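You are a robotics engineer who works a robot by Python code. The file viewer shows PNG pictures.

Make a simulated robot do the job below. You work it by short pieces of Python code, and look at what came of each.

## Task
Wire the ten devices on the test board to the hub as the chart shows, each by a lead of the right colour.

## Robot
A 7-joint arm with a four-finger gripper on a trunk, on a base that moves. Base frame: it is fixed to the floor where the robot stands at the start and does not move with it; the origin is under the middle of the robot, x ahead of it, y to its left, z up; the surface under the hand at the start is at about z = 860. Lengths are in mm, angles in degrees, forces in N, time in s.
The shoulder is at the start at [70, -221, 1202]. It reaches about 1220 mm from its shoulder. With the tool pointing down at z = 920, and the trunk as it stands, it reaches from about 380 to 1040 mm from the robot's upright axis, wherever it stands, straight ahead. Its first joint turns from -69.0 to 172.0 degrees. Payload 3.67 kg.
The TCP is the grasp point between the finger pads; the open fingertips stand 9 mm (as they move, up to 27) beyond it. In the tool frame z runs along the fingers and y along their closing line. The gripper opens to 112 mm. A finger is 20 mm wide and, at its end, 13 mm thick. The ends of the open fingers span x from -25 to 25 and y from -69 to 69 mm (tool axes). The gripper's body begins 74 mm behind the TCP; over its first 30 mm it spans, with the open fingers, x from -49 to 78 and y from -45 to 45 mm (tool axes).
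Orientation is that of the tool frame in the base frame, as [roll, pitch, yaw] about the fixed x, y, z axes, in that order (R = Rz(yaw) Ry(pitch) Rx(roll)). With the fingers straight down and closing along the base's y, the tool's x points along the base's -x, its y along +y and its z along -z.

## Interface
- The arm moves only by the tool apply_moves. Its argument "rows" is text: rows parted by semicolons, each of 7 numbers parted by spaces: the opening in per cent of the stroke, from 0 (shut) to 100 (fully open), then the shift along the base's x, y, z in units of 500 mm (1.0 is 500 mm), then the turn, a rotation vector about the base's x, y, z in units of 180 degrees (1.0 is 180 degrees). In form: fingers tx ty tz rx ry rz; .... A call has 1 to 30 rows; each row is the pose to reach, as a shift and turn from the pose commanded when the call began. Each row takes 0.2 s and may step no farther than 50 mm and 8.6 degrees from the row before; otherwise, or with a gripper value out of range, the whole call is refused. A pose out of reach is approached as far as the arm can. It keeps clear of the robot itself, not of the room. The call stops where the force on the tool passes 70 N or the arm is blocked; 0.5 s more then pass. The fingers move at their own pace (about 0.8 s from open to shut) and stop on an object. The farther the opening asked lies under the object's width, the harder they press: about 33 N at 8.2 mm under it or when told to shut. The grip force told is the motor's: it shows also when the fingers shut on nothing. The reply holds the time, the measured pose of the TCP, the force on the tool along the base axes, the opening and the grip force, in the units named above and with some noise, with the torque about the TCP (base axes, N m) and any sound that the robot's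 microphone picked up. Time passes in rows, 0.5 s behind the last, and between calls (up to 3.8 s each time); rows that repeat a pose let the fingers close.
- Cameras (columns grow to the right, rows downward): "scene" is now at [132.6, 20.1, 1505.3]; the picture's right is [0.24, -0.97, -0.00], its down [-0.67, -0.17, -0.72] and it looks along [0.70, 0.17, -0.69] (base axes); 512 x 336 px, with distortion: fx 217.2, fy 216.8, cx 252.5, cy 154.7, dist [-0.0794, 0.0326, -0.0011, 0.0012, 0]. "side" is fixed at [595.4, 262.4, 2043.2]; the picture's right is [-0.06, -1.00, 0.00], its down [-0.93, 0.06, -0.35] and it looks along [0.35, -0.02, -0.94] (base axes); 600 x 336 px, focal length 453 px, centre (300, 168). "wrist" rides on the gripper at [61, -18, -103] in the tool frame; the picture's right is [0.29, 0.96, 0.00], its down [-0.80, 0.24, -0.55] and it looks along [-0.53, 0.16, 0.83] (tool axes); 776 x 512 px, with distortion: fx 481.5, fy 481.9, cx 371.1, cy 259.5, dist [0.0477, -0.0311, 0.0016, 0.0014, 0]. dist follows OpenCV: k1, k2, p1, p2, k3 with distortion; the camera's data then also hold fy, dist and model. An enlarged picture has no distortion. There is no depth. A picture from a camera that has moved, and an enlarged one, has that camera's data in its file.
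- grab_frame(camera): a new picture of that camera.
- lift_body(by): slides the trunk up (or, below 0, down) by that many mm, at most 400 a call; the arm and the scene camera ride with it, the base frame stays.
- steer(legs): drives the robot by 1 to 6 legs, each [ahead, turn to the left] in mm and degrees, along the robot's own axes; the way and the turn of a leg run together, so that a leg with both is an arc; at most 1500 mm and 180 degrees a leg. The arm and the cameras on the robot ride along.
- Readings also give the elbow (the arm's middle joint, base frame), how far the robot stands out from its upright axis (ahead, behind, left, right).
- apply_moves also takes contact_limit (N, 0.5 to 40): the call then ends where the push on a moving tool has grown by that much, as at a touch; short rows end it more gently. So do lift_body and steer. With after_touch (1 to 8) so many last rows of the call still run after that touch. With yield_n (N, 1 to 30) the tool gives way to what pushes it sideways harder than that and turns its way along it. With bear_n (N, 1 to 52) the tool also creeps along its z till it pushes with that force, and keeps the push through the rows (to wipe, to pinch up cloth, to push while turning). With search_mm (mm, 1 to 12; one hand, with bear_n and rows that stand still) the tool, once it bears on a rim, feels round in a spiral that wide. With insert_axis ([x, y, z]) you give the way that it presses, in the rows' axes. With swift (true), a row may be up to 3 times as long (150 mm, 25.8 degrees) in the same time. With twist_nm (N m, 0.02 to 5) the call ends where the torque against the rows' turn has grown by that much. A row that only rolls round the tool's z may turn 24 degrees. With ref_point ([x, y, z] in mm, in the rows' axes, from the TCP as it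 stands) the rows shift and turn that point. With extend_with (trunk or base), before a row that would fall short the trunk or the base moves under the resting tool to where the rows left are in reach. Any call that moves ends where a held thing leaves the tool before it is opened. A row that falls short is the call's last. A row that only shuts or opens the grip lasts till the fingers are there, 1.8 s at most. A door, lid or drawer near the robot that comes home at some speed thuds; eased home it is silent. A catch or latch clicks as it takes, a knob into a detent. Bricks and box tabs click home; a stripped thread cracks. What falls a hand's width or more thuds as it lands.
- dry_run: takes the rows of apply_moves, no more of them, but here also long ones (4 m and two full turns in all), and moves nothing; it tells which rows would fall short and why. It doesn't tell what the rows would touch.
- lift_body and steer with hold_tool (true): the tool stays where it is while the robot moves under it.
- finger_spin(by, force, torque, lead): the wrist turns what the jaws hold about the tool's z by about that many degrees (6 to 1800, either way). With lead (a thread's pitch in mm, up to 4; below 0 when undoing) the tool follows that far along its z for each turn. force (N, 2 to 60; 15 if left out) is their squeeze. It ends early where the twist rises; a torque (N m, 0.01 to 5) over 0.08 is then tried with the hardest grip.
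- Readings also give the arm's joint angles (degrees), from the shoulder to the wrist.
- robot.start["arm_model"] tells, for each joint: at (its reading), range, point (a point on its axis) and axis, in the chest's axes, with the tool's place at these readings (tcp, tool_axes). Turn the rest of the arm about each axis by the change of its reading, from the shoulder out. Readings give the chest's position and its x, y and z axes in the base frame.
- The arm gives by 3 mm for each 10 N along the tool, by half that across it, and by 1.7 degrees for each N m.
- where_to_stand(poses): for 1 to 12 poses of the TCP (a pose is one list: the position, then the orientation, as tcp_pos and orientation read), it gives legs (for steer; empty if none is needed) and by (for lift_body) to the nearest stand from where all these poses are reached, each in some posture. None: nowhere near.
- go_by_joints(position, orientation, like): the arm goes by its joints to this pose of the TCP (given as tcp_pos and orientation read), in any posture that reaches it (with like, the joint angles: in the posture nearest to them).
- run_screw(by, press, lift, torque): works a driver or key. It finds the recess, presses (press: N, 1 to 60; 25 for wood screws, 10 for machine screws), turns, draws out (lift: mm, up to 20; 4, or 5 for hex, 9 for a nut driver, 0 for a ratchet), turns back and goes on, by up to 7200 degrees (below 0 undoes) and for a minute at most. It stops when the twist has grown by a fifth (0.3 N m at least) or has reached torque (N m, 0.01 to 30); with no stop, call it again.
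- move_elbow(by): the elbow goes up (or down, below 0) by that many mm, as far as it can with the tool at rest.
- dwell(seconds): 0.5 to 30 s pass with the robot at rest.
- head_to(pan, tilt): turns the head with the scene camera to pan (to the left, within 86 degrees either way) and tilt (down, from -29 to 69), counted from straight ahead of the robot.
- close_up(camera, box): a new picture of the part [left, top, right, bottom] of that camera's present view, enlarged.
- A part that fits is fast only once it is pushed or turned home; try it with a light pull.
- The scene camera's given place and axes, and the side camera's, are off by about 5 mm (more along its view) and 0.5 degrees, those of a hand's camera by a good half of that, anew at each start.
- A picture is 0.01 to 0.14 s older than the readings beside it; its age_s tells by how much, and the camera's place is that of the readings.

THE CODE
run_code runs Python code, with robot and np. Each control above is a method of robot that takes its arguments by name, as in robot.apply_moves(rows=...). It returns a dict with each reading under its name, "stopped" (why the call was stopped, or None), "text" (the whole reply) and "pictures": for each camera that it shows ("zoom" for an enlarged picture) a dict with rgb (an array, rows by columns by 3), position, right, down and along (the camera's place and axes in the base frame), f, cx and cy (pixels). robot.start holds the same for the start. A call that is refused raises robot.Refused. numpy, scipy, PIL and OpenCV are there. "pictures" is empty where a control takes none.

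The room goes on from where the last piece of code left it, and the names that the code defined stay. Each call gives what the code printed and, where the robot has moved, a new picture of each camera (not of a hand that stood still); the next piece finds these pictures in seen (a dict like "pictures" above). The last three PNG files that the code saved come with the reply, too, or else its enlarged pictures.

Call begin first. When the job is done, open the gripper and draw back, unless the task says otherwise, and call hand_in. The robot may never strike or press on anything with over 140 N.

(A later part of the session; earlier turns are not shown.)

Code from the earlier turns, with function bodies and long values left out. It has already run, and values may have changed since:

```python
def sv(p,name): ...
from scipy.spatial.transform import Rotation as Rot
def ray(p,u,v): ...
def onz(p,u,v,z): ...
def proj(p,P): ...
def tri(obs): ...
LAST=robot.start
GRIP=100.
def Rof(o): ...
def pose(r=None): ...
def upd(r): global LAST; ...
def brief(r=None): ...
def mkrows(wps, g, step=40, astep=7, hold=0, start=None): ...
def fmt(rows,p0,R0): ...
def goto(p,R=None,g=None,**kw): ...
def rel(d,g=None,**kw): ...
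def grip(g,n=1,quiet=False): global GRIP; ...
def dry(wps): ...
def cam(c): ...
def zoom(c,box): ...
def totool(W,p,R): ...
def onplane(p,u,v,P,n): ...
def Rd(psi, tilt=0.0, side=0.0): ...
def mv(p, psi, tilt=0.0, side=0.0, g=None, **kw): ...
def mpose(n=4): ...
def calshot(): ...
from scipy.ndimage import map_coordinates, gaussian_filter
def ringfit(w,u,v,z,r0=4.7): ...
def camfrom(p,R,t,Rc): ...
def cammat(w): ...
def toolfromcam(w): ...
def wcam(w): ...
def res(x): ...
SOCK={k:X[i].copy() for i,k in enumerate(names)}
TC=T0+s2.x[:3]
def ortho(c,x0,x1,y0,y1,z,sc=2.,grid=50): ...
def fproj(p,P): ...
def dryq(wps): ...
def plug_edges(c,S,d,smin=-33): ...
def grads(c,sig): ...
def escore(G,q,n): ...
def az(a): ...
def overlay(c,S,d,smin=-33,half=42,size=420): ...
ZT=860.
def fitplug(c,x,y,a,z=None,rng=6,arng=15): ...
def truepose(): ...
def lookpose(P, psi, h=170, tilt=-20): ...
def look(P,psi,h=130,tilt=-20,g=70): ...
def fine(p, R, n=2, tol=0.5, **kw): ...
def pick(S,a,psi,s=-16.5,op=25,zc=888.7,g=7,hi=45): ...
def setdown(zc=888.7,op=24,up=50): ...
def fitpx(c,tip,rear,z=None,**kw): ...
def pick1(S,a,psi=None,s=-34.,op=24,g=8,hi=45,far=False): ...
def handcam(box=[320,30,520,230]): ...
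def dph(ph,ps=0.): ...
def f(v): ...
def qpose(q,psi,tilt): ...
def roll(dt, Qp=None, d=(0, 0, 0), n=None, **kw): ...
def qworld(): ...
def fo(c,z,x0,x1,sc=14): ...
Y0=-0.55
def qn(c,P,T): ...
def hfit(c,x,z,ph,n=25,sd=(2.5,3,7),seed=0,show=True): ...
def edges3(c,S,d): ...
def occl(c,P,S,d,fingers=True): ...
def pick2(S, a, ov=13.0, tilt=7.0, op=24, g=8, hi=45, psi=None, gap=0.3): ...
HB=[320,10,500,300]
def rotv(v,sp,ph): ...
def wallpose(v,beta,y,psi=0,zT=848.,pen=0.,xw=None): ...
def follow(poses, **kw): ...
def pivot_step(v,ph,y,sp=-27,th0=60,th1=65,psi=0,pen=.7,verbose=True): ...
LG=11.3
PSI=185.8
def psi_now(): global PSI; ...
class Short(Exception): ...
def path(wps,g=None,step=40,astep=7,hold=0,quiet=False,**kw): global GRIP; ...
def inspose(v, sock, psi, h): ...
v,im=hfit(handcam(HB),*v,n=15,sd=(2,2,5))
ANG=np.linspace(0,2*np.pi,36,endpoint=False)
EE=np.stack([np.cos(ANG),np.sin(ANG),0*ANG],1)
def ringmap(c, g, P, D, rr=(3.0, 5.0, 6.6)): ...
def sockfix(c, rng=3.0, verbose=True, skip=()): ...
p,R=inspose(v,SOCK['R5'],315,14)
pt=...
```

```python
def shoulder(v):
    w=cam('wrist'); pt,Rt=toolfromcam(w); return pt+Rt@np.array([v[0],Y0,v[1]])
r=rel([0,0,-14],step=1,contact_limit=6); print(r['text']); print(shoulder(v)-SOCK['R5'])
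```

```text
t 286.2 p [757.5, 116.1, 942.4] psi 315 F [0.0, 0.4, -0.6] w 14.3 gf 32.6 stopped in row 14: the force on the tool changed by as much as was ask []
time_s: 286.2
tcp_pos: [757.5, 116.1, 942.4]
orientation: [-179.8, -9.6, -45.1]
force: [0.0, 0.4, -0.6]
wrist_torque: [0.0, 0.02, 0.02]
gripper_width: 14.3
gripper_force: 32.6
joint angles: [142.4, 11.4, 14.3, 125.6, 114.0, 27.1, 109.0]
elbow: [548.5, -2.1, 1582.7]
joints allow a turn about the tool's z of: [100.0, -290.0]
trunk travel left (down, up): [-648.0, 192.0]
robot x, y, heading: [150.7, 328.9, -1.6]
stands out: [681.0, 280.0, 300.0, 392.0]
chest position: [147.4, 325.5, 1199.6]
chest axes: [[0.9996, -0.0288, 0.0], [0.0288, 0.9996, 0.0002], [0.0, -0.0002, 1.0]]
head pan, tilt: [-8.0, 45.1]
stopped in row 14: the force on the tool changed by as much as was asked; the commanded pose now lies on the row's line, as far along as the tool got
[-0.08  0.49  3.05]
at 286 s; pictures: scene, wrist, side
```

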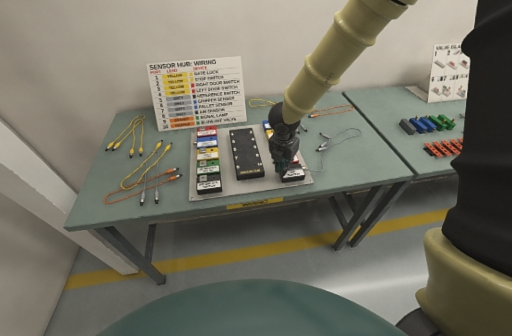

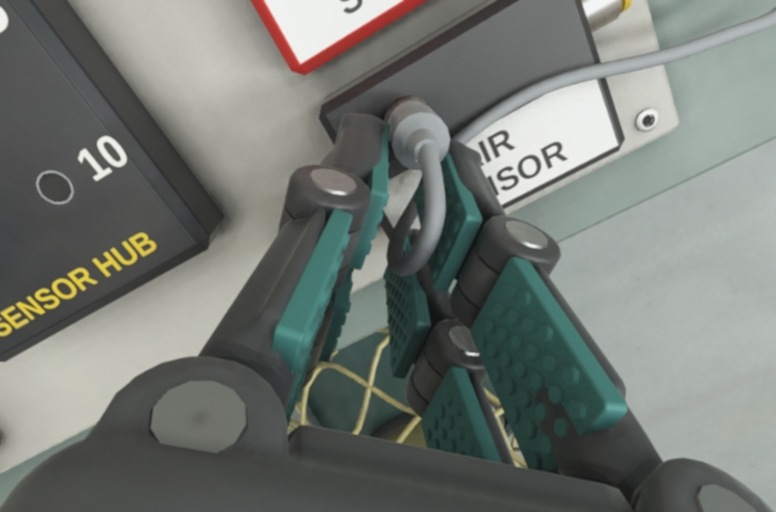

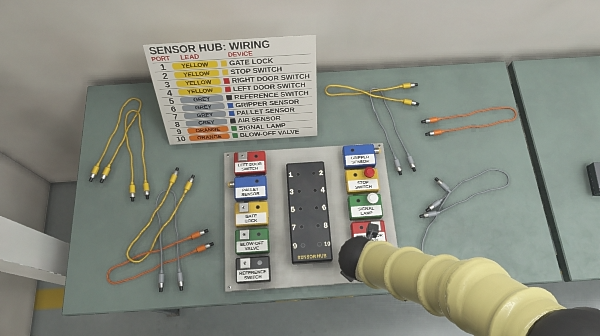

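```python
def extra(r): return [l for l in r['text'].split('\n') if ':' not in l or l.split(':')[0] not in ('time_s','tcp_pos','orientation','force','wrist_torque','gripper_width','gripper_force','joint angles','elbow',"joints allow a turn about the tool's z of",'trunk travel left (down, up)','robot x, y, heading','stands out','chest position','chest axes','head pan, tilt','mean force')]
for i in range(10):
    r=rel([0,0,-1],hold=1,quiet=True); print(i,r['force'],r['wrist_torque'],shoulder(v)-SOCK['R5'],extra(r))
    if r['force'][2]>22: break
```

```text
0 [-0.3, 0.7, 0.3] [0.02, 0.02, -0.03] [-0.1   0.42  3.05] []
1 [-0.6, 0.9, 2.9] [-0.05, -0.01, -0.02] [0.23 1.06 3.91] []
2 [-1.1, 0.5, 3.1] [-0.02, -0.06, 0.02] [0.31 1.   3.91] []
3 [-1.2, 1.7, 4.8] [-0.1, -0.04, -0.04] [-0.19  1.4   2.4 ] []
4 [-1.5, 0.3, 10.0] [-0.19, -0.11, -0.05] [-1.25  1.25  1.92] []
5 [-0.7, 1.1, 10.8] [-0.19, -0.14, -0.02] [-1.33  1.21  1.51] []
6 [-3.0, 0.3, 13.4] [-0.24, -0.17, -0.01] [-1.41  0.27  0.31] []
7 [-1.8, 1.1, 12.4] [-0.27, -0.19, -0.03] [-1.38  0.25  0.31] []
8 [-0.8, 3.4, 8.7] [-0.06, -0.14, 0.06] [-1.3   0.08 -0.68] []
9 [-1.1, 3.8, 9.4] [-0.04, -0.15, 0.09] [-0.47  0.75 -2.59] ['heard: snap']
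at 291 s; pictures: scene, wrist, side
```

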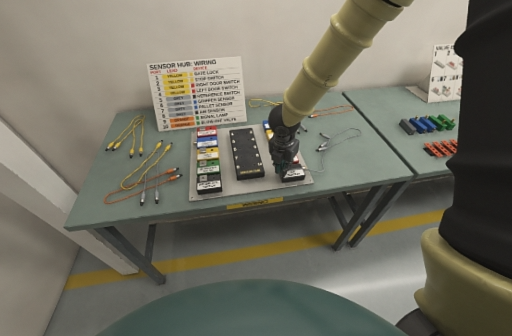

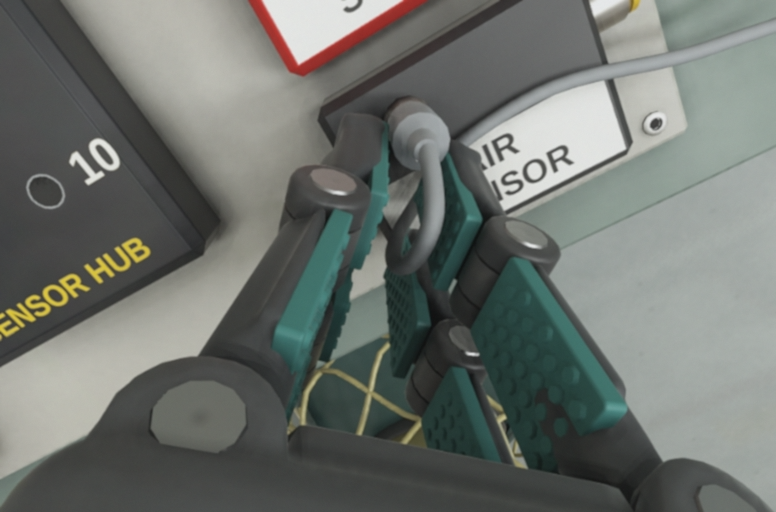

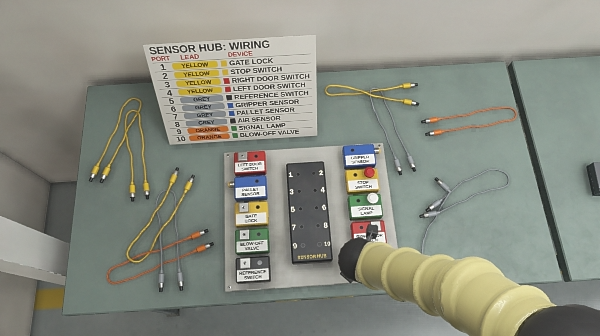

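```python
for i in range(4):
    r=rel([0,0,-1],hold=1,quiet=True); print(i,r['force'],shoulder(v)-SOCK['R5'],extra(r))
    if r['force'][2]>17: break
for i in range(10):
    r=rel([0,0,1],hold=1,quiet=True); print('up',i,r['force'],shoulder(v)-SOCK['R5'],extra(r))
    if r['force'][2]<-3: break
rel([0,0,-1],hold=1)
grip(22,2)
p0,R0=pose(); rel(-R0[:,2]*30,step=6); sv(cam('wrist')['rgb'],'a.png'); rel([0,0,50],step=10)
sv(zoom('scene',[262,140,322,190]),'b.png')
```

```text
0 [-0.5, 2.0, 10.0] [-0.03 -0.34 -2.1 ] []
1 [-2.1, 0.5, 13.2] [-0.43  0.79 -1.8 ] []
2 [-1.1, 0.1, 16.7] [-1.06  0.62 -2.22] []
3 [-1.3, -0.7, 18.8] [-1.72  0.36 -3.07] []
up 0 [-0.9, 0.4, 15.8] [-1.73  0.36 -3.04] []
up 1 [0.5, -0.3, 13.6] [-0.9   0.82 -2.08] []
up 2 [-0.7, 1.6, 10.4] [-0.86  0.82 -2.14] []
up 3 [-0.6, 0.7, 6.8] [-0.39  0.33 -1.74] []
up 4 [-1.0, -0.3, 7.9] [-0.41  0.33 -1.73] []
up 5 [0.1, -1.9, 5.4] [-0.69  1.   -3.64] []
up 6 [-0.2, -1.8, 1.0] [-1.13  0.18 -3.05] []
up 7 [-3.4, 1.6, -0.7] [-1.36  1.05 -2.88] []
up 8 [-0.8, -1.9, -3.3] [-1.56  0.31 -2.95] []
t 298.4 p [758.6, 115.8, 938.6] psi 315 F [-1.1, -2.8, 0.8] w 14.3 gf 33.3  []
t 299.2 p [758.9, 115.8, 938.5] o [180.0, -9.7, -45.3] F [0.3, -0.7, 0.5] T [0.01, 0.0, 0.01] w 24.5 gf 0.0 stop None
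t 300.8 p [755.1, 120.9, 966.5] psi 315 F [0.0, -0.3, -0.5] w 24.5 gf 0.0  []
t 302.2 p [755.2, 119.7, 1016.6] psi 315 F [0.0, 0.0, 0.2] w 24.5 gf 0.0  []
at 302 s; pictures: scene, wrist, side, a.png, b.png
```

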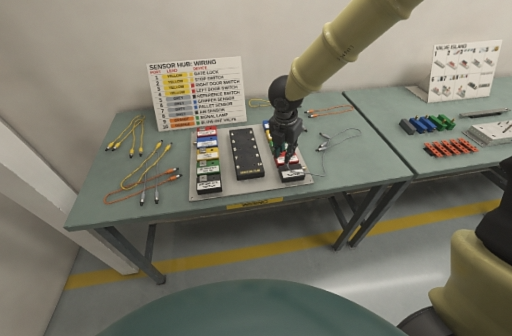

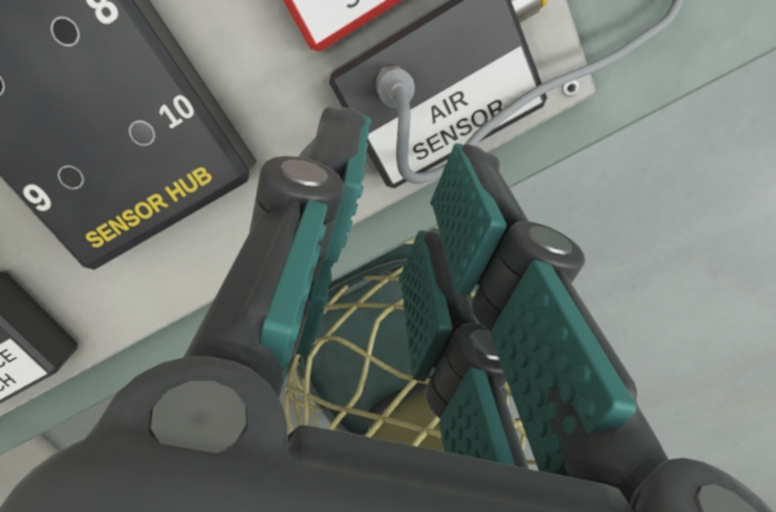

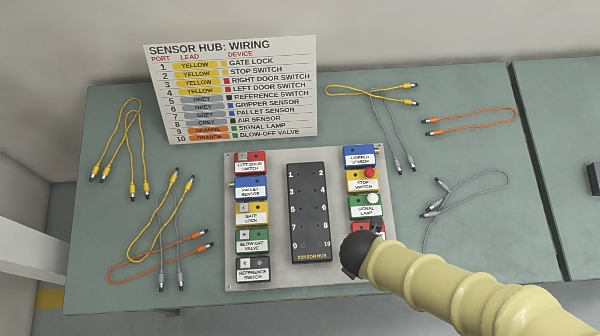

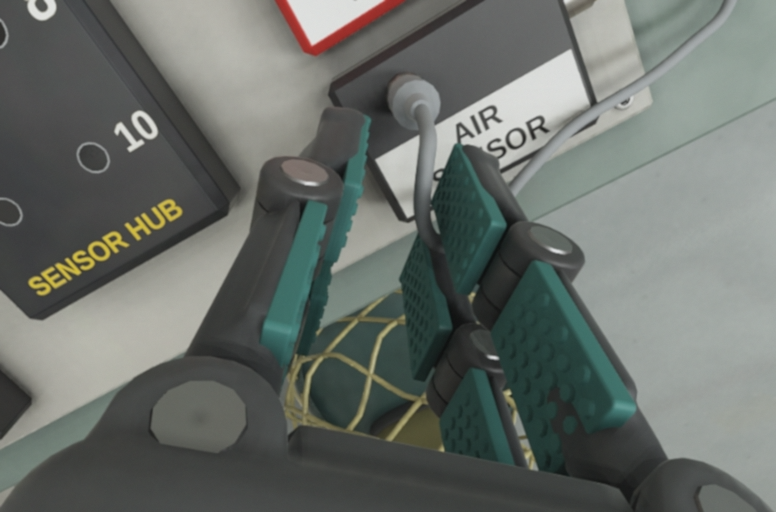

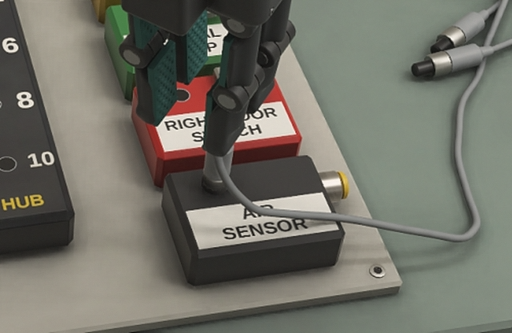

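```python
mv([780,50,1200],300,0,step=35,quiet=True); print(LAST['joint angles'])
def home(p=(820,-50,1200),psi=180):
    global PSI
    r=upd(robot.go_by_joints(position=list(map(float,p)),orientation=Rot.from_matrix(Rd(psi)).as_euler('xyz',degrees=True).tolist(),like=[150,10,10,108,-10,-55,10+180-psi])); PSI=psi; psi_now(); print(r['joint angles'],r['stopped'],PSI)
home()
c=look([880,-140],180,h=230,tilt=-28,g=100)
sv(ortho(c,690,1120,-380,130,864,2.2),'a.png')
sv(zoom('scene',[262,140,322,190]),'b.png')
```

```text
[158.5, 34.6, 24.3, 113.5, 136.4, 65.3, 94.1]
[161.2, 17.7, -0.5, 105.3, -19.9, -56.8, 3.3] None 179.79965093450403
at 312 s; pictures: scene, wrist, side, a.png, b.png
```

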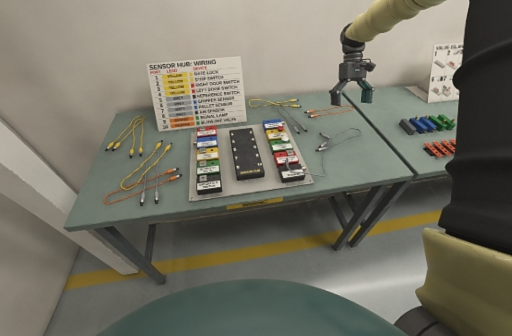

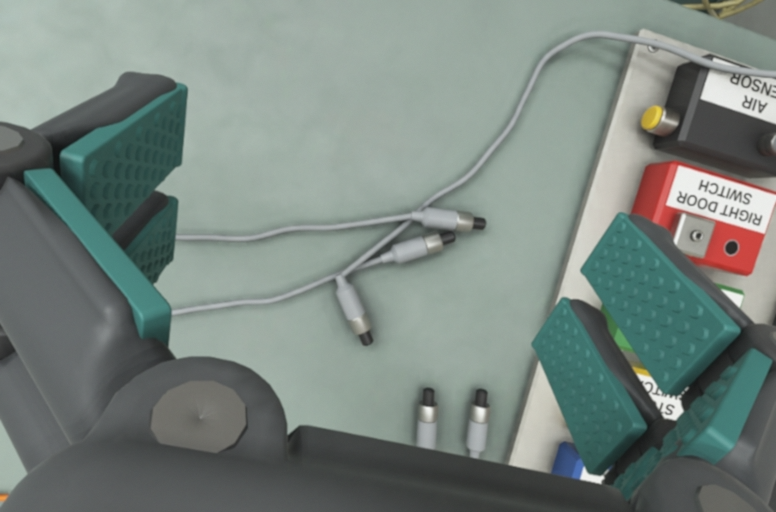

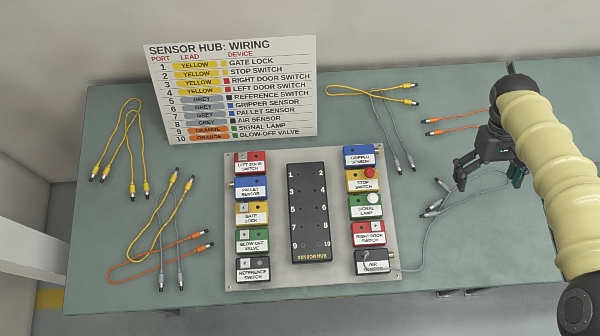

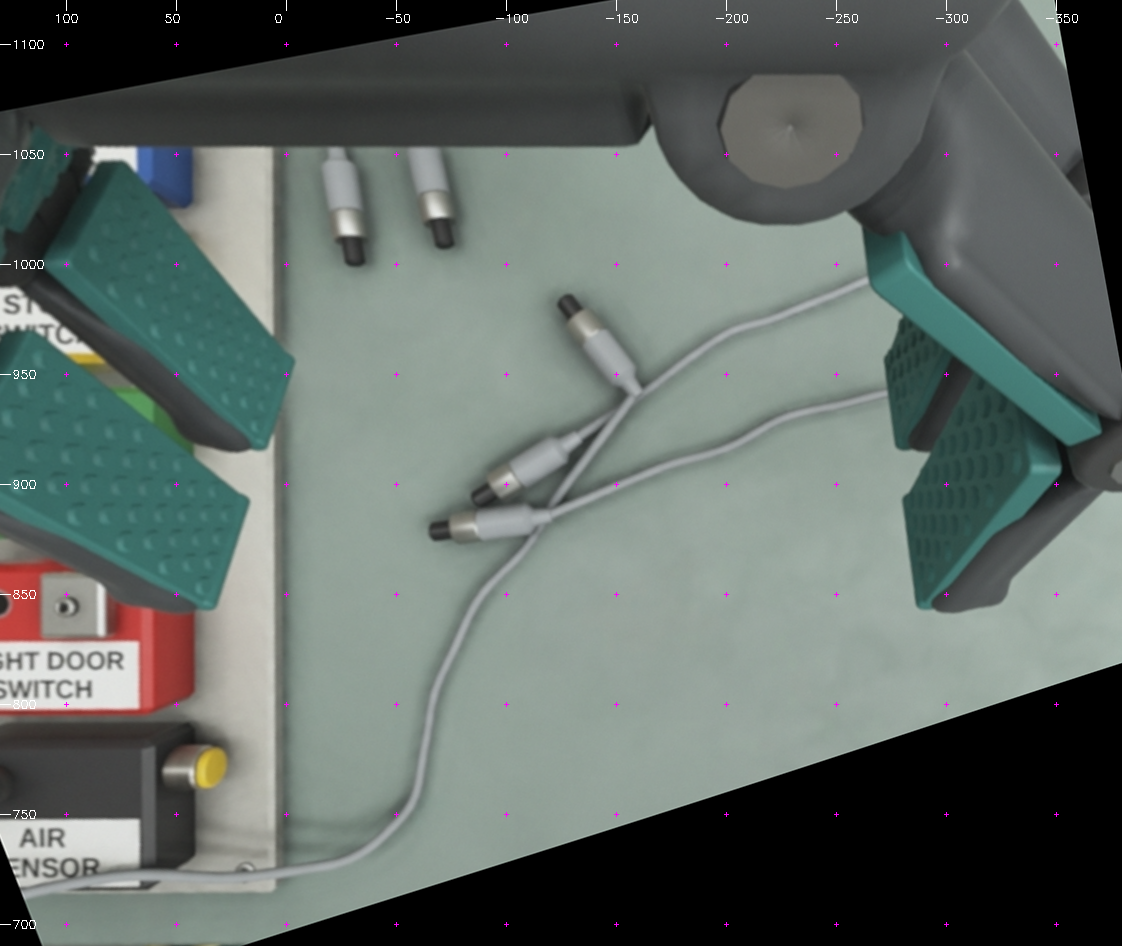

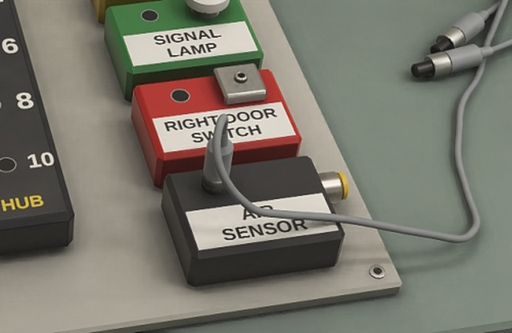

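```python
z=wcam(zoom('wrist',[290,180,500,360])); sv(ortho(z,860,1000,-210,-50,866,6,20),'a.png')
```

```text
at 312 s; pictures: a.png
```

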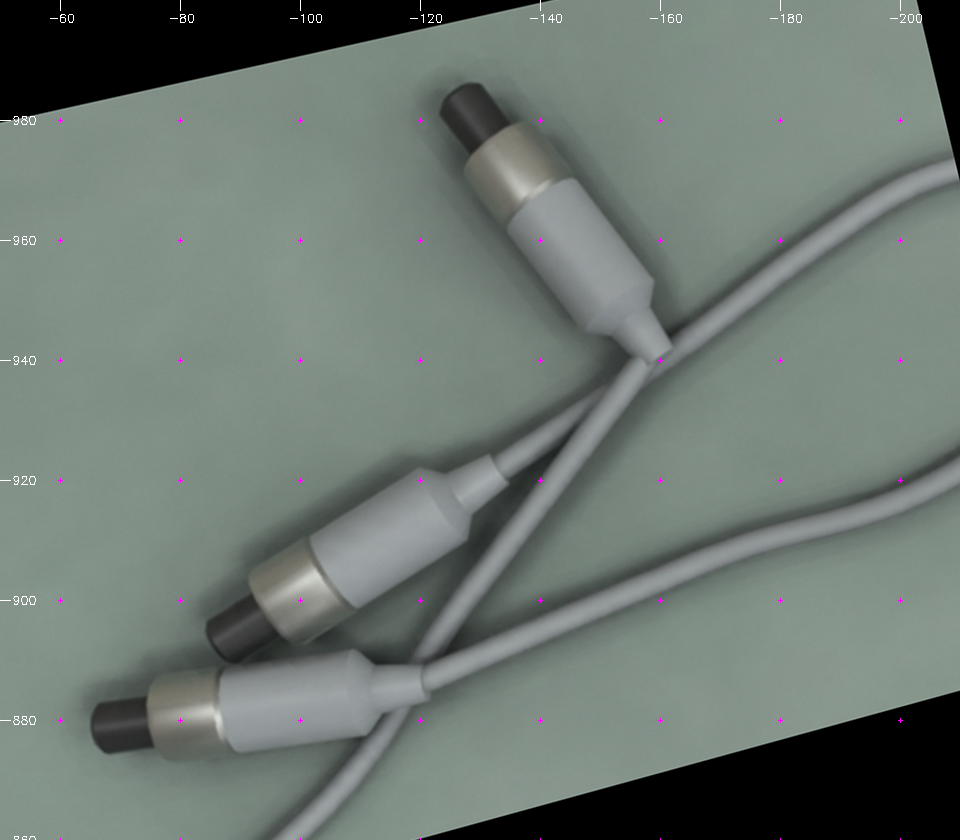

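```python
def pickcable(x,y,a,z=ZT,op=20,hi=45,tilt=0):
    P=np.array([x,y,z+27.6]); psi=a
    mv(P+[0,0,hi],psi,0,g=op,quiet=True); goto(P+[0,0,12],Rd(psi),quiet=True,step=15,hold=1)
    pt,Rt=truepose(); r=rel(P-pt,step=2.5,contact_limit=3,quiet=True)
    grip(0,2)
pickcable(903,-160,113+0)
rel([0,0,50],step=10,quiet=True)
path([([860,-200,935],Rd(140)),([835,-250,920],Rd(160)),([825,-255,893],Rd(160))],step=15)
grip(20,2,True); rel([0,0,50],step=15,quiet=True)
c=look([900,-170],200,h=170,tilt=-28,g=100)
sv(ortho(c,720,1080,-380,30,864,2.2),'a.png')
```

```text
t 318.0 p [903.5, -160.3, 892.4] psi 113 F [0.0, -0.6, 1.4] w 22.3 gf 0.1 stopped in row 5: the force on the tool changed by as much as was aske []
t 318.7 p [903.0, -160.0, 892.1] o [-179.9, 0.0, 112.7] F [0.2, 0.3, 0.7] T [-0.02, -0.02, 0.01] w 0.0 gf 29.9 stop None
t 322.8 p [824.4, -256.6, 894.1] psi 160 F [-0.3, 0.1, -0.9] w 0.0 gf 24.6  []
at 327 s; pictures: scene, wrist, side, a.png
```

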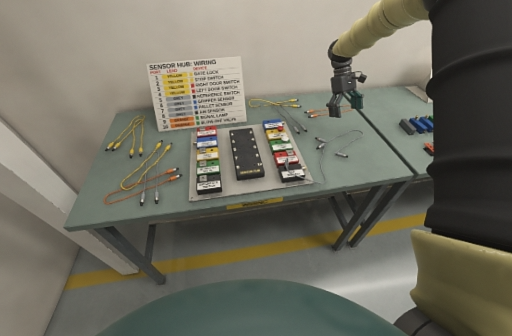

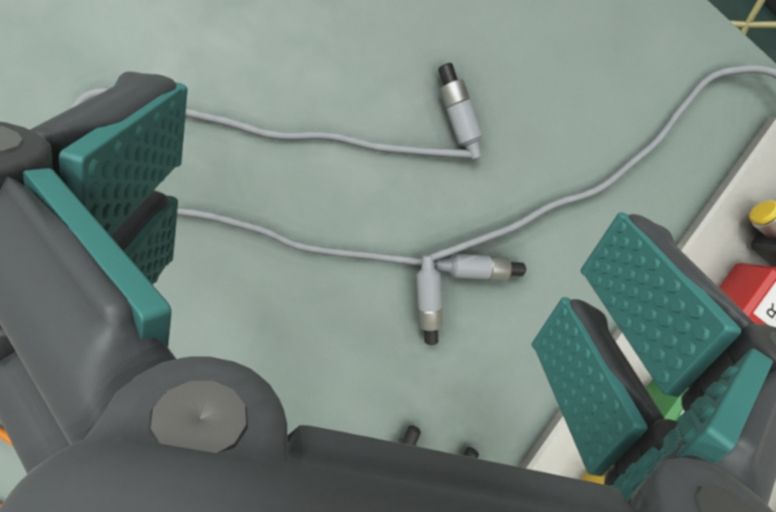

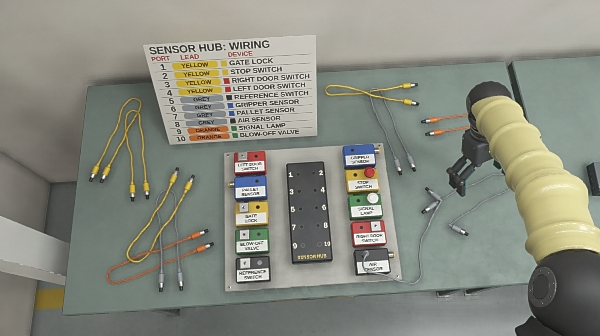

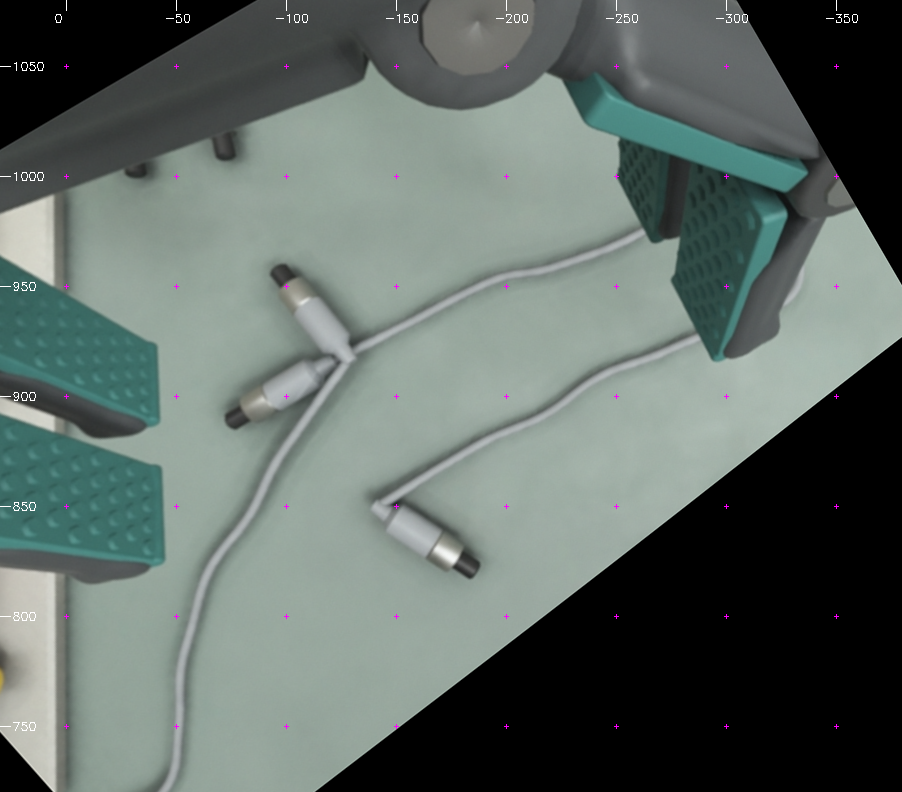

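```python
c=look([945,-110],217,h=100,tilt=-25)
S,a,sc=fitplug(c,952,-103,37,rng=7); print(S,a,sc); i0=overlay(c,S,az(a),size=513)
def pick3(S,a,tilt=50.,sx=-15.,op=23,g=8,psi=None,gap=.3,hi=40):
    # from behind, camera side low; the axis leaves the pad's end at s=sx
    psi=(a+180)%360 if psi is None else psi; R=Rd(psi,tilt)
    corner=np.array([24.8,Y0,27.]); C=S+(sx-6.9/np.tan(np.radians(tilt)))*az(a); C[2]=S[2]-7.2+gap; P=C-R@corner
    mv(P+[0,0,hi+25],psi,tilt,g=op,quiet=True); goto(P+[0,0,16],R,quiet=True,step=15,hold=1)
    pt,Rt=fine(P+[0,0,16],R,n=1)
    r=rel(P+[0,0,4]-pt,step=5,contact_limit=5,quiet=True); pt,Rt=truepose()
    if not r['stopped']: r=upd(robot.apply_moves(rows=fmt(mkrows([(pose()[0]+P-pt,pose()[1])],op,1.2,hold=1),*pose()),contact_limit=3))
    pt,Rt=truepose(); e=pt-P; Sh=Rt.T@(S-pt); print('at grip',e,bool(r['stopped']),'shoulder in hand',Sh)
    if e[2]>3: return None
    grip(g,2); return np.array([Sh[0],Sh[2],180-tilt])
v=pick3(S,a)
rel([0,0,50],step=15,quiet=True)
HB=[300,60,480,300]
v,im=hfit(handcam(HB),*v,n=15,sd=(1.5,1.5,4)); sv(np.hstack([i0,im]),'a.png')
```

```text
[ 949.78 -103.27  867.2 ] 38.8961831142353 1.384189229962941
at grip [ 0.63 -0.54  6.47] True shoulder in hand [11.55  0.19 42.44]
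Traceback (most recent call last):
  File "code48", line 18, in <module>
    v,im=hfit(handcam(HB),*v,n=15,sd=(1.5,1.5,4)); sv(np.hstack([i0,im]),'a.png')
         ~~~~^^^^^^^^^^^^^^^^^^^^^^^^^^^^^^^^^^^^
TypeError: Value after * must be an iterable, not NoneType
at 337 s; pictures: scene, wrist, side, 462_zoom.png
```

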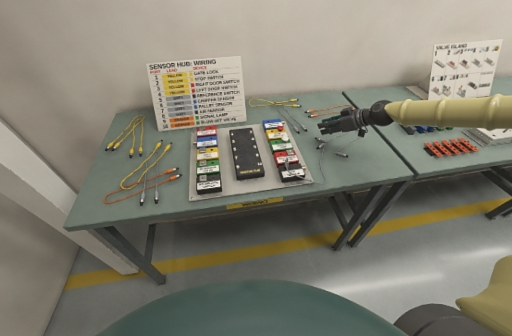

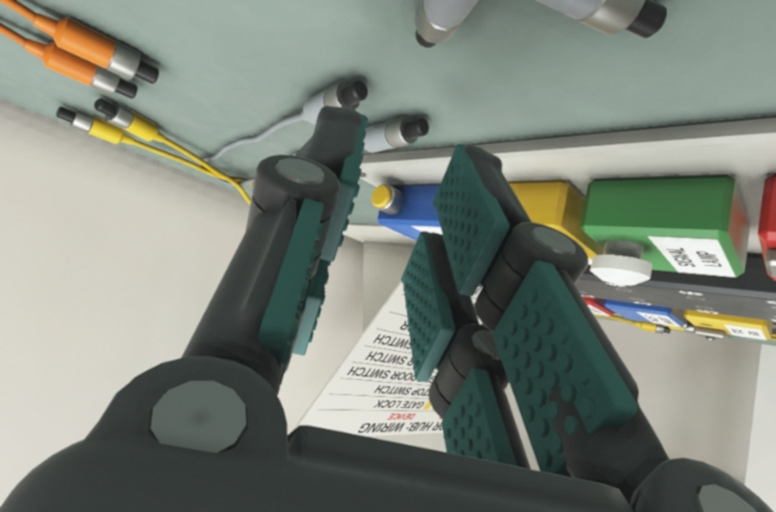

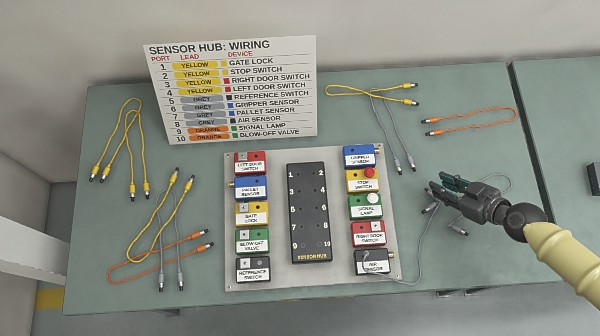

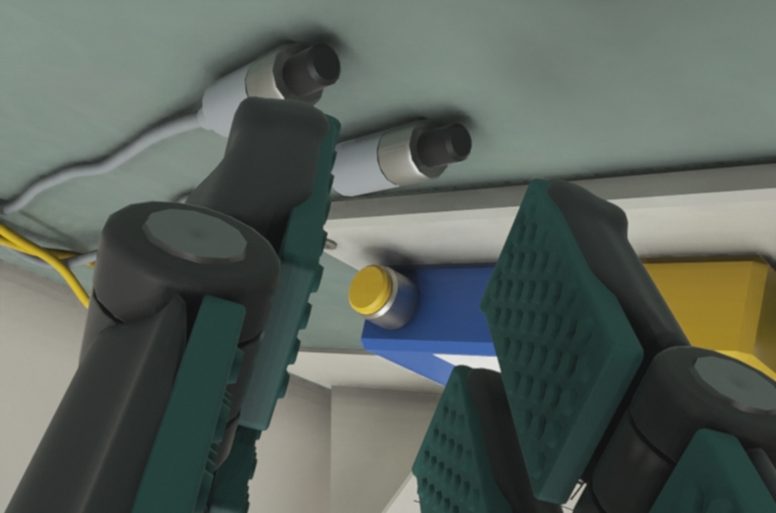

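```python
c=look([935,-105],217,h=100,tilt=-25)
S,a,sc=fitplug(c,950,-103,38,rng=7); print(S,a,sc)
sv(ortho(c,860,1000,-180,-40,867,6,20),'a.png')
```

```text
[ 949.3  -101.47  867.2 ] 37.921389045536344 1.4670236679417101
at 340 s; pictures: scene, wrist, side, a.png
```

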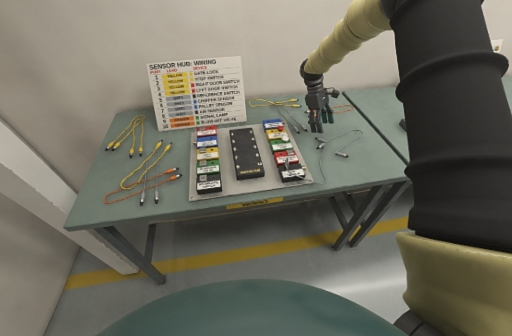

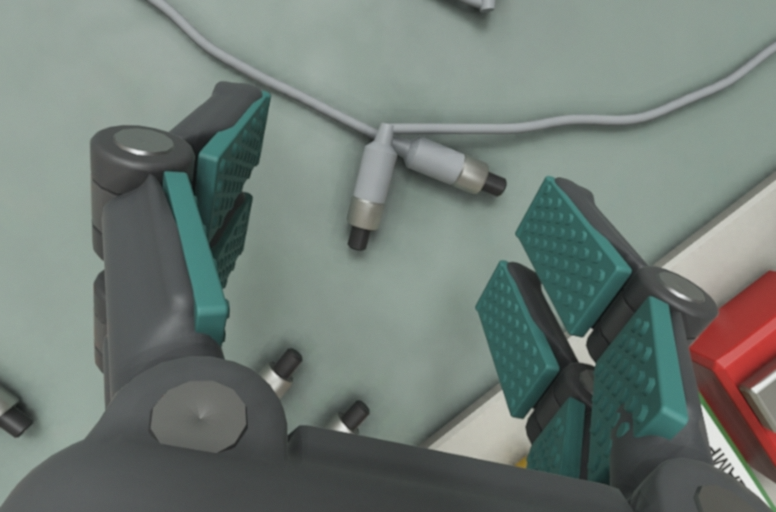

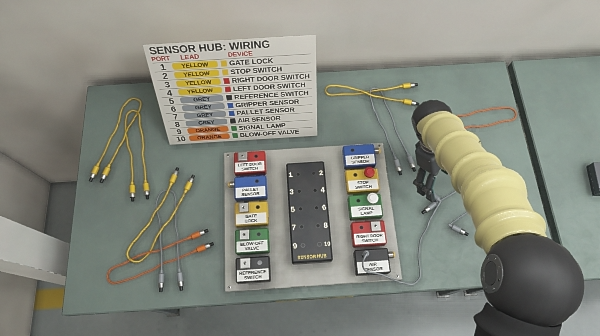

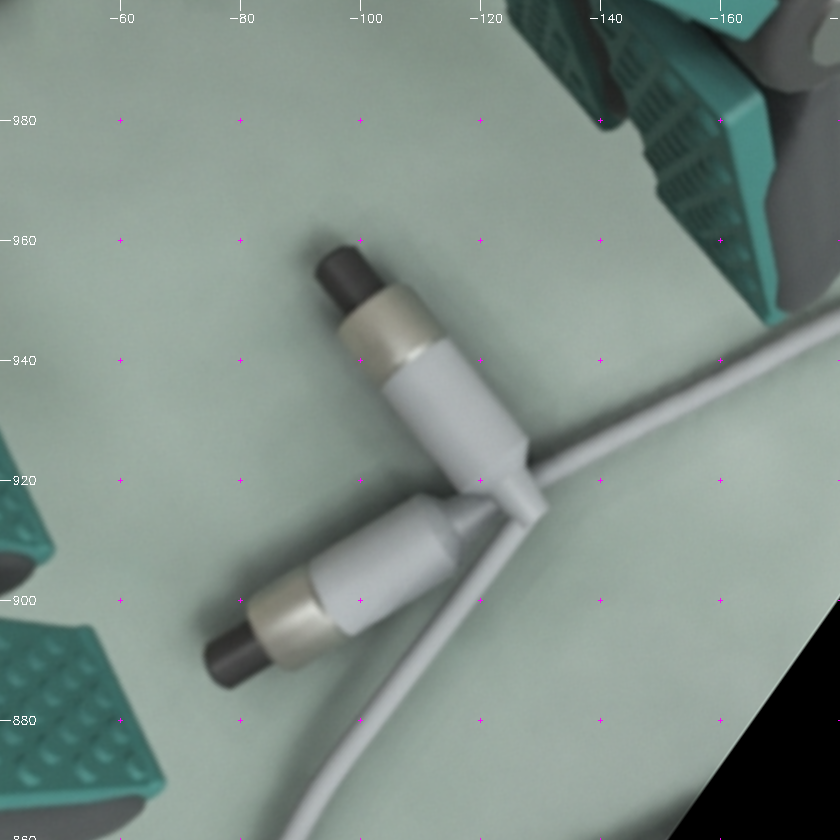

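```python
pick(S,a,a+180,s=5,op=23,zc=889.5,g=8)
rel([0,0,25],step=10,quiet=True)
path([([900,-60,935],Rd(200)),([830,-70,925],Rd(180))],step=15)
pt=setdown(zc=889)
c=look(pt[:2]-[15,0],180,h=100,tilt=-25)
S,a,sc=fitplug(c,pt[0]-5,pt[1],0,rng=7); print(pt,S,a,sc); sv(overlay(c,S,az(a)),'a.png')
```

```text
t 348.0 p [953.5, -97.1, 888.8] o [-179.8, 0.1, -142.1] F [-0.4, -0.1, 0.4] T [0.0, 0.0, 0.01] w 14.4 gf 18.7 stop None
t 351.6 p [829.3, -71.0, 925.8] psi 180 F [-0.3, 0.0, -0.8] w 14.4 gf 18.8  []
[830.23 -70.12 888.72] [824.34 -70.52 867.2 ] -0.9684771684195419 1.6049698978907014
at 359 s; pictures: scene, wrist, side, a.png
```

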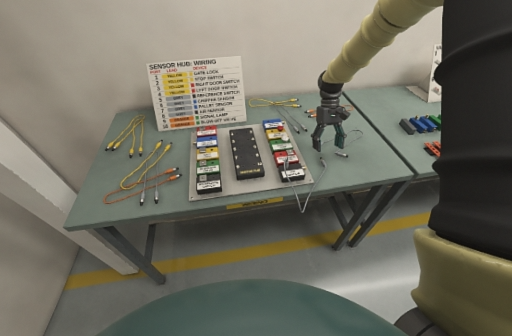

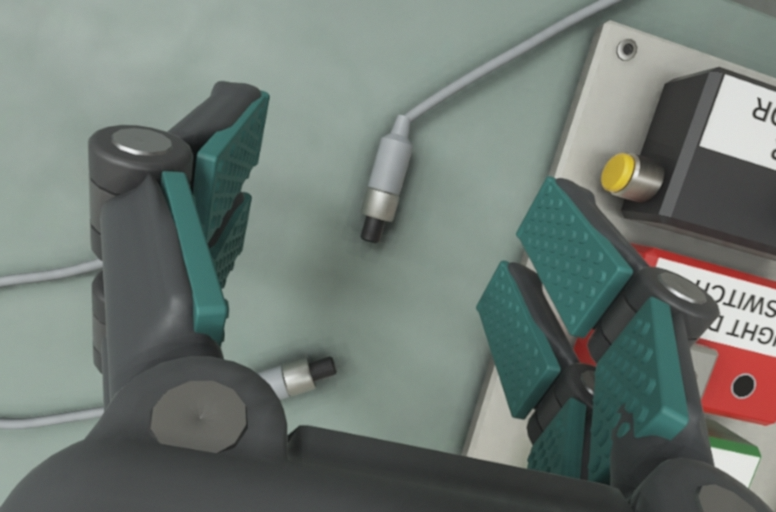

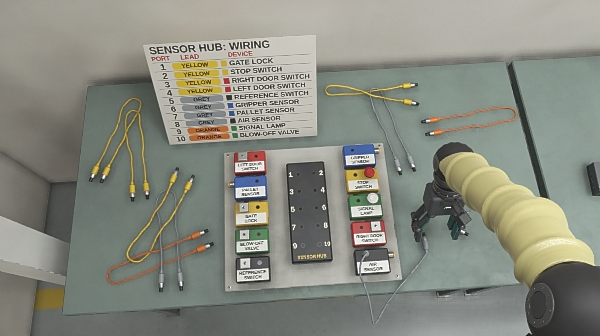

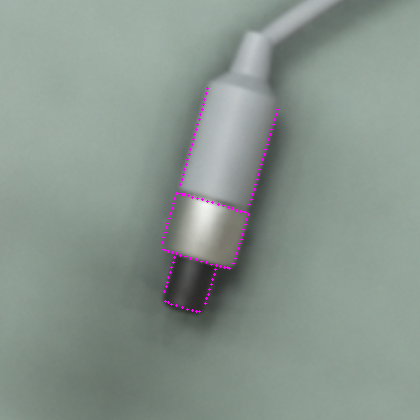

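```python
v=pick3(S,a)
if v is not None:
    rel([0,0,40],step=15,quiet=True)
    v,im=hfit(handcam(HB),*v,n=15,sd=(1.5,1.5,4)); sv(im,'a.png'); print(LAST['joint angles'])
```

```text
at grip [-0.16  0.55  1.42] True shoulder in hand [ 7.14 -1.18 39.53]
t 366.9 p [798.2, -69.1, 897.1] o [179.9, 50.0, 179.0] F [-0.9, 1.9, 0.2] T [0.02, -0.01, 0.01] w 15.0 gf 19.9 stop None
hand fit [(np.float64(1.4), [4.8, 39.0, 131.6]), (np.float64(1.4), [4.8, 39.0, 131.6]), (np.float64(1.4), [4.8, 39.0, 131.6])]
[139.9, 16.7, -13.7, 133.4, -20.4, 45.0, -2.4]
at 368 s; pictures: scene, wrist, side, a.png
```

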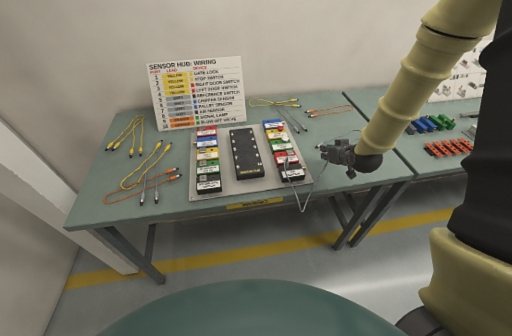

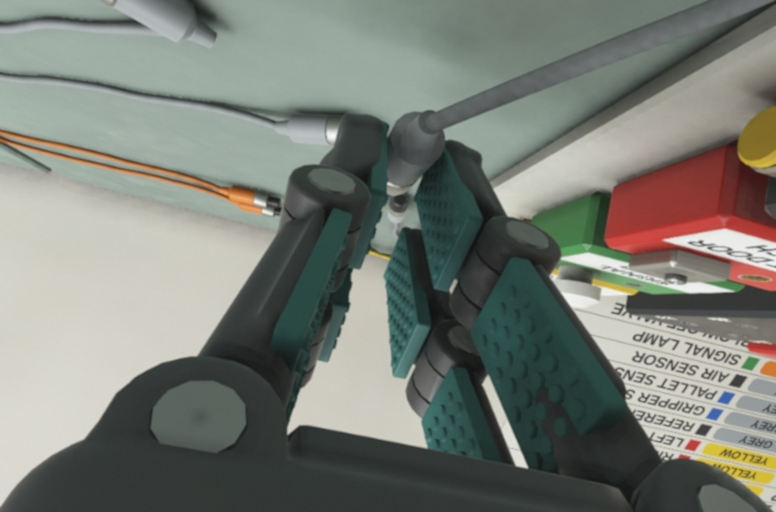

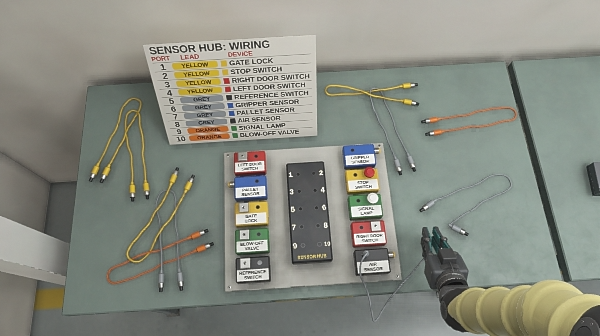

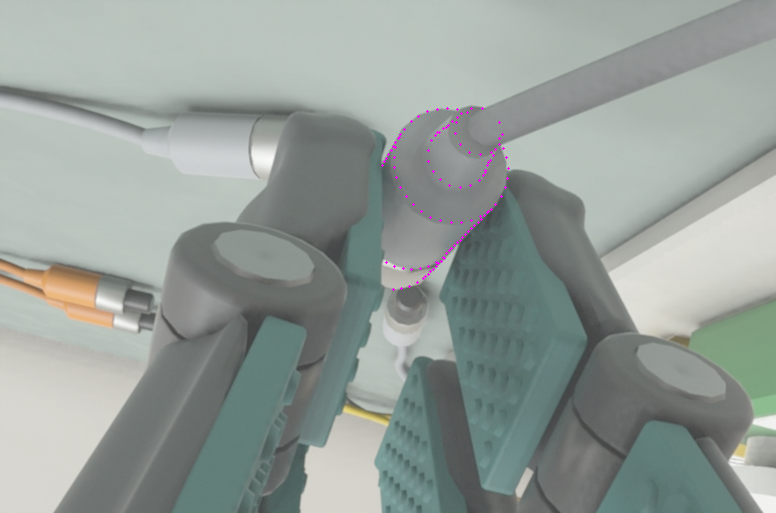

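```python
def pivot3(v,ph,y,b0=None,b1=None,sp=None,psi=180,pen=.5,zT=848.5):
    sp=-(v[1]-25.5)/np.sin(np.radians(v[2])) if sp is None else sp
    b0=max(-5,110-v[2]) if b0 is None else b0; b1=max(-5,110-ph) if b1 is None else b1
    p,R=wallpose(v,b0,y,psi,zT)
    if np.linalg.norm(pose()[0]-p)>35:
        mv(p+[-12,0,45],psi,b0,step=25,quiet=True)
    goto(p+[-9,0,12],R,step=12,quiet=True); goto(p+[-7,0,0],R,step=6,quiet=True,hold=1)
    if abs(GRIP-LG)>.1: grip(LG,3,True)
    n=max(1,int(np.ceil(abs(ph-v[2])/3))); ps=[wallpose(v,b0,y,psi,zT)]
    for i in range(1,n+1):
        f=i/n; ps.append(wallpose(rotv(v,sp,v[2]+(ph-v[2])*f),b0+(b1-b0)*f,y,psi,zT,pen=pen))
    r=follow(ps,step=3,hold=1,quiet=True); print('F',r['force'],'T',r['wrist_torque'],r['gripper_width'],r['gripper_force'])
    rel([-7,0,0],step=4,quiet=True); rel([-3,0,18],step=10,quiet=True)
    w=rotv(v,sp,ph); v2,im=hfit(handcam(HB),*w,n=25,sd=(2.5,2.5,7)); print('wanted',w,'got',v2)
    return v2,im
ims=[]
for ph in (110,92):
    v,im=pivot3(v,ph,-80); ims.append(im[:,250:650])
sv(np.hstack(ims),'a.png')
```

```text
F [-1.9, 0.8, -0.1] T [0.03, 0.06, 0.02] 15.0 4.9
hand fit [(np.float64(1.29), [11.1, 40.8, 111.8]), (np.float64(1.29), [11.1, 40.8, 111.8]), (np.float64(1.29), [11.1, 40.7, 111.9])]
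wanted [ 10.6   42.46 110.  ] got [ 11.13  40.81 111.8 ]
F [-1.8, -0.6, -0.4] T [-0.05, 0.03, -0.04] 14.4 4.8
hand fit [(np.float64(0.83), [16.8, 43.2, 92.1]), (np.float64(0.83), [16.8, 43.2, 92.1]), (np.float64(0.83), [16.8, 43.0, 92.2])]
wanted [16.68 41.98 92.  ] got [16.81 43.23 92.15]
at 385 s; pictures: scene, wrist, side, a.png
```

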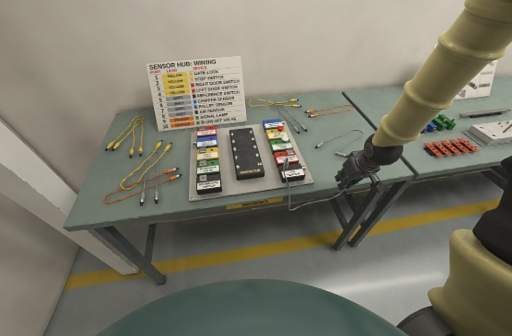

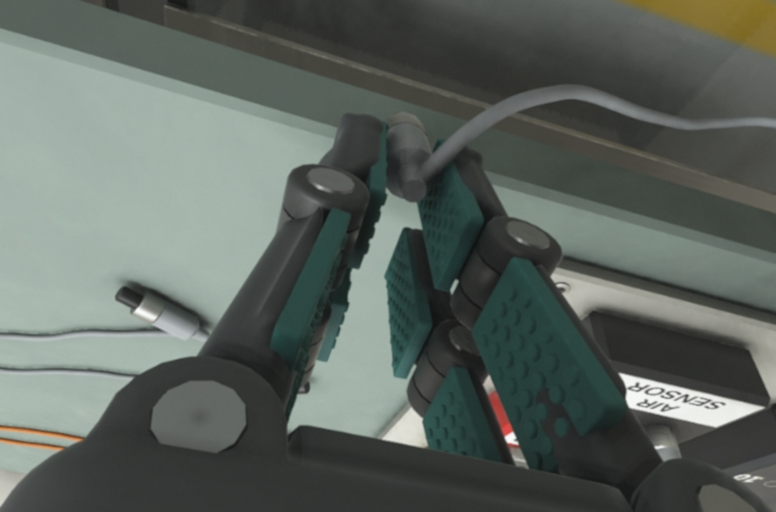

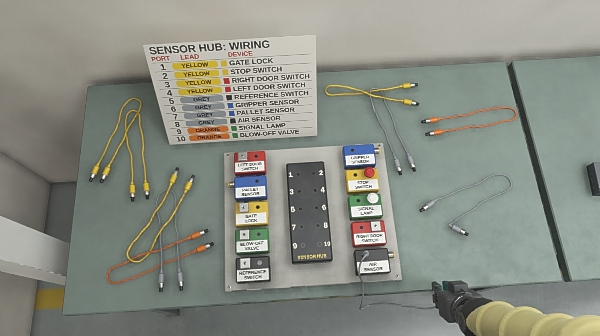

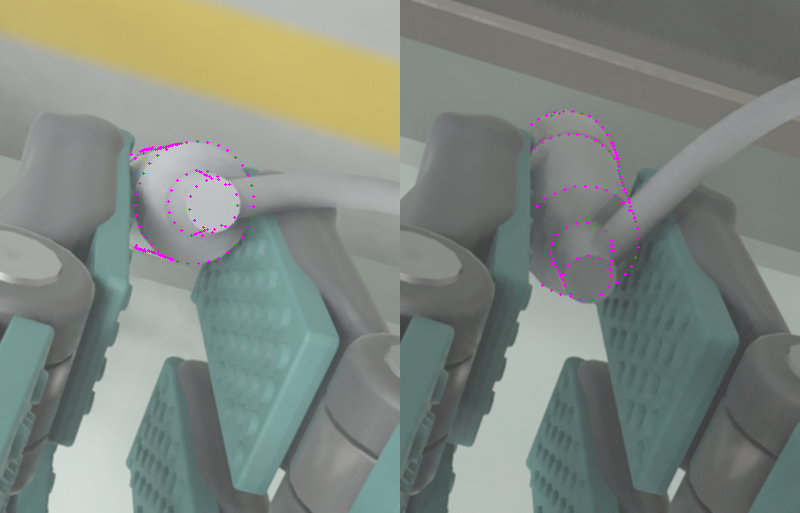

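```python
def corr(v,dz=-2.0):
    # the fit reads a little deep along the line of sight
    r=np.array([v[0]-TC[0],v[1]-TC[2]]); return np.array([v[0]+dz*r[0]/r[1],v[1]+dz,v[2]])
def align(v,k,psi,h=15,n=3):
    p,R=inspose(v,SOCK[k],psi,h); goto(p,R,step=8,quiet=True,hold=1)
    for i in range(n+1):
        w=cam('wrist'); pt,Rt=toolfromcam(w); e=sockfix(wcam(w),verbose=(i==0),skip=DONE|{k})
        if e is None: e=np.zeros(3)
        Sv=np.array([v[0],Y0,v[1]])+10*dph(v[2]); d=(p+R@Sv)-(pt+e+Rt@Sv)
        if np.hypot(*d[:2])<.45 or i==n: break
        rel(d*[.9,.9,.6],quiet=True,hold=1)
    print('align err',-d,'tilt err',np.degrees(Rot.from_matrix(Rt@R.T).as_rotvec()))
DONE={'R5'}
grip(4,2)
rel([0,0,90],step=20,quiet=True)
v,im=hfit(handcam(HB),*v,n=15,sd=(1.5,1.5,4)); sv(im,'a.png')
p,R=inspose(v,SOCK['h8'],180,60)
path([([790,-40,1030],Rd(180)),([880,80,1040],Rd(180)),(p,R)],step=25)
v,im=hfit(handcam(HB),*v,n=15,sd=(1.5,1.5,4)); sv(im,'a.png')
vc=corr(v); align(vc,'h8',180)
sv(zoom('scene',[215,120,325,210]),'b.png')
```

```text
t 385.8 p [673.3, -79.5, 923.2] o [179.8, 18.0, -179.8] F [0.4, 0.3, -0.2] T [0.02, -0.03, 0.02] w 14.4 gf 32.8 stop None
hand fit [(np.float64(1.06), [16.9, 42.8, 92.1]), (np.float64(1.06), [16.9, 42.7, 92.2]), (np.float64(1.06), [16.9, 42.7, 92.1])]
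t 391.3 p [880.1, 207.8, 1000.9] psi 180 F [0.3, -0.3, -0.3] w 14.4 gf 32.7  []
hand fit [(np.float64(0.83), [17.1, 41.9, 92.4]), (np.float64(0.83), [17.1, 41.9, 92.4]), (np.float64(0.83), [17.1, 41.9, 92.4])]
{'h1': ([0.8, -0.6], 36), 'h2': ([0.8, -0.6], 49), 'h7': ([0.8, -0.3], 42), 'L3': ([0.9, -0.4], 18), 'R2': ([0.8, -0.7], 34), 'R3': ([0.5, -0.6], 35)}
align err [-0.04 -0.43 -0.01] tilt err [ 0.06 -0.09  0.06]
at 394 s; pictures: scene, wrist, side, a.png, b.png
```

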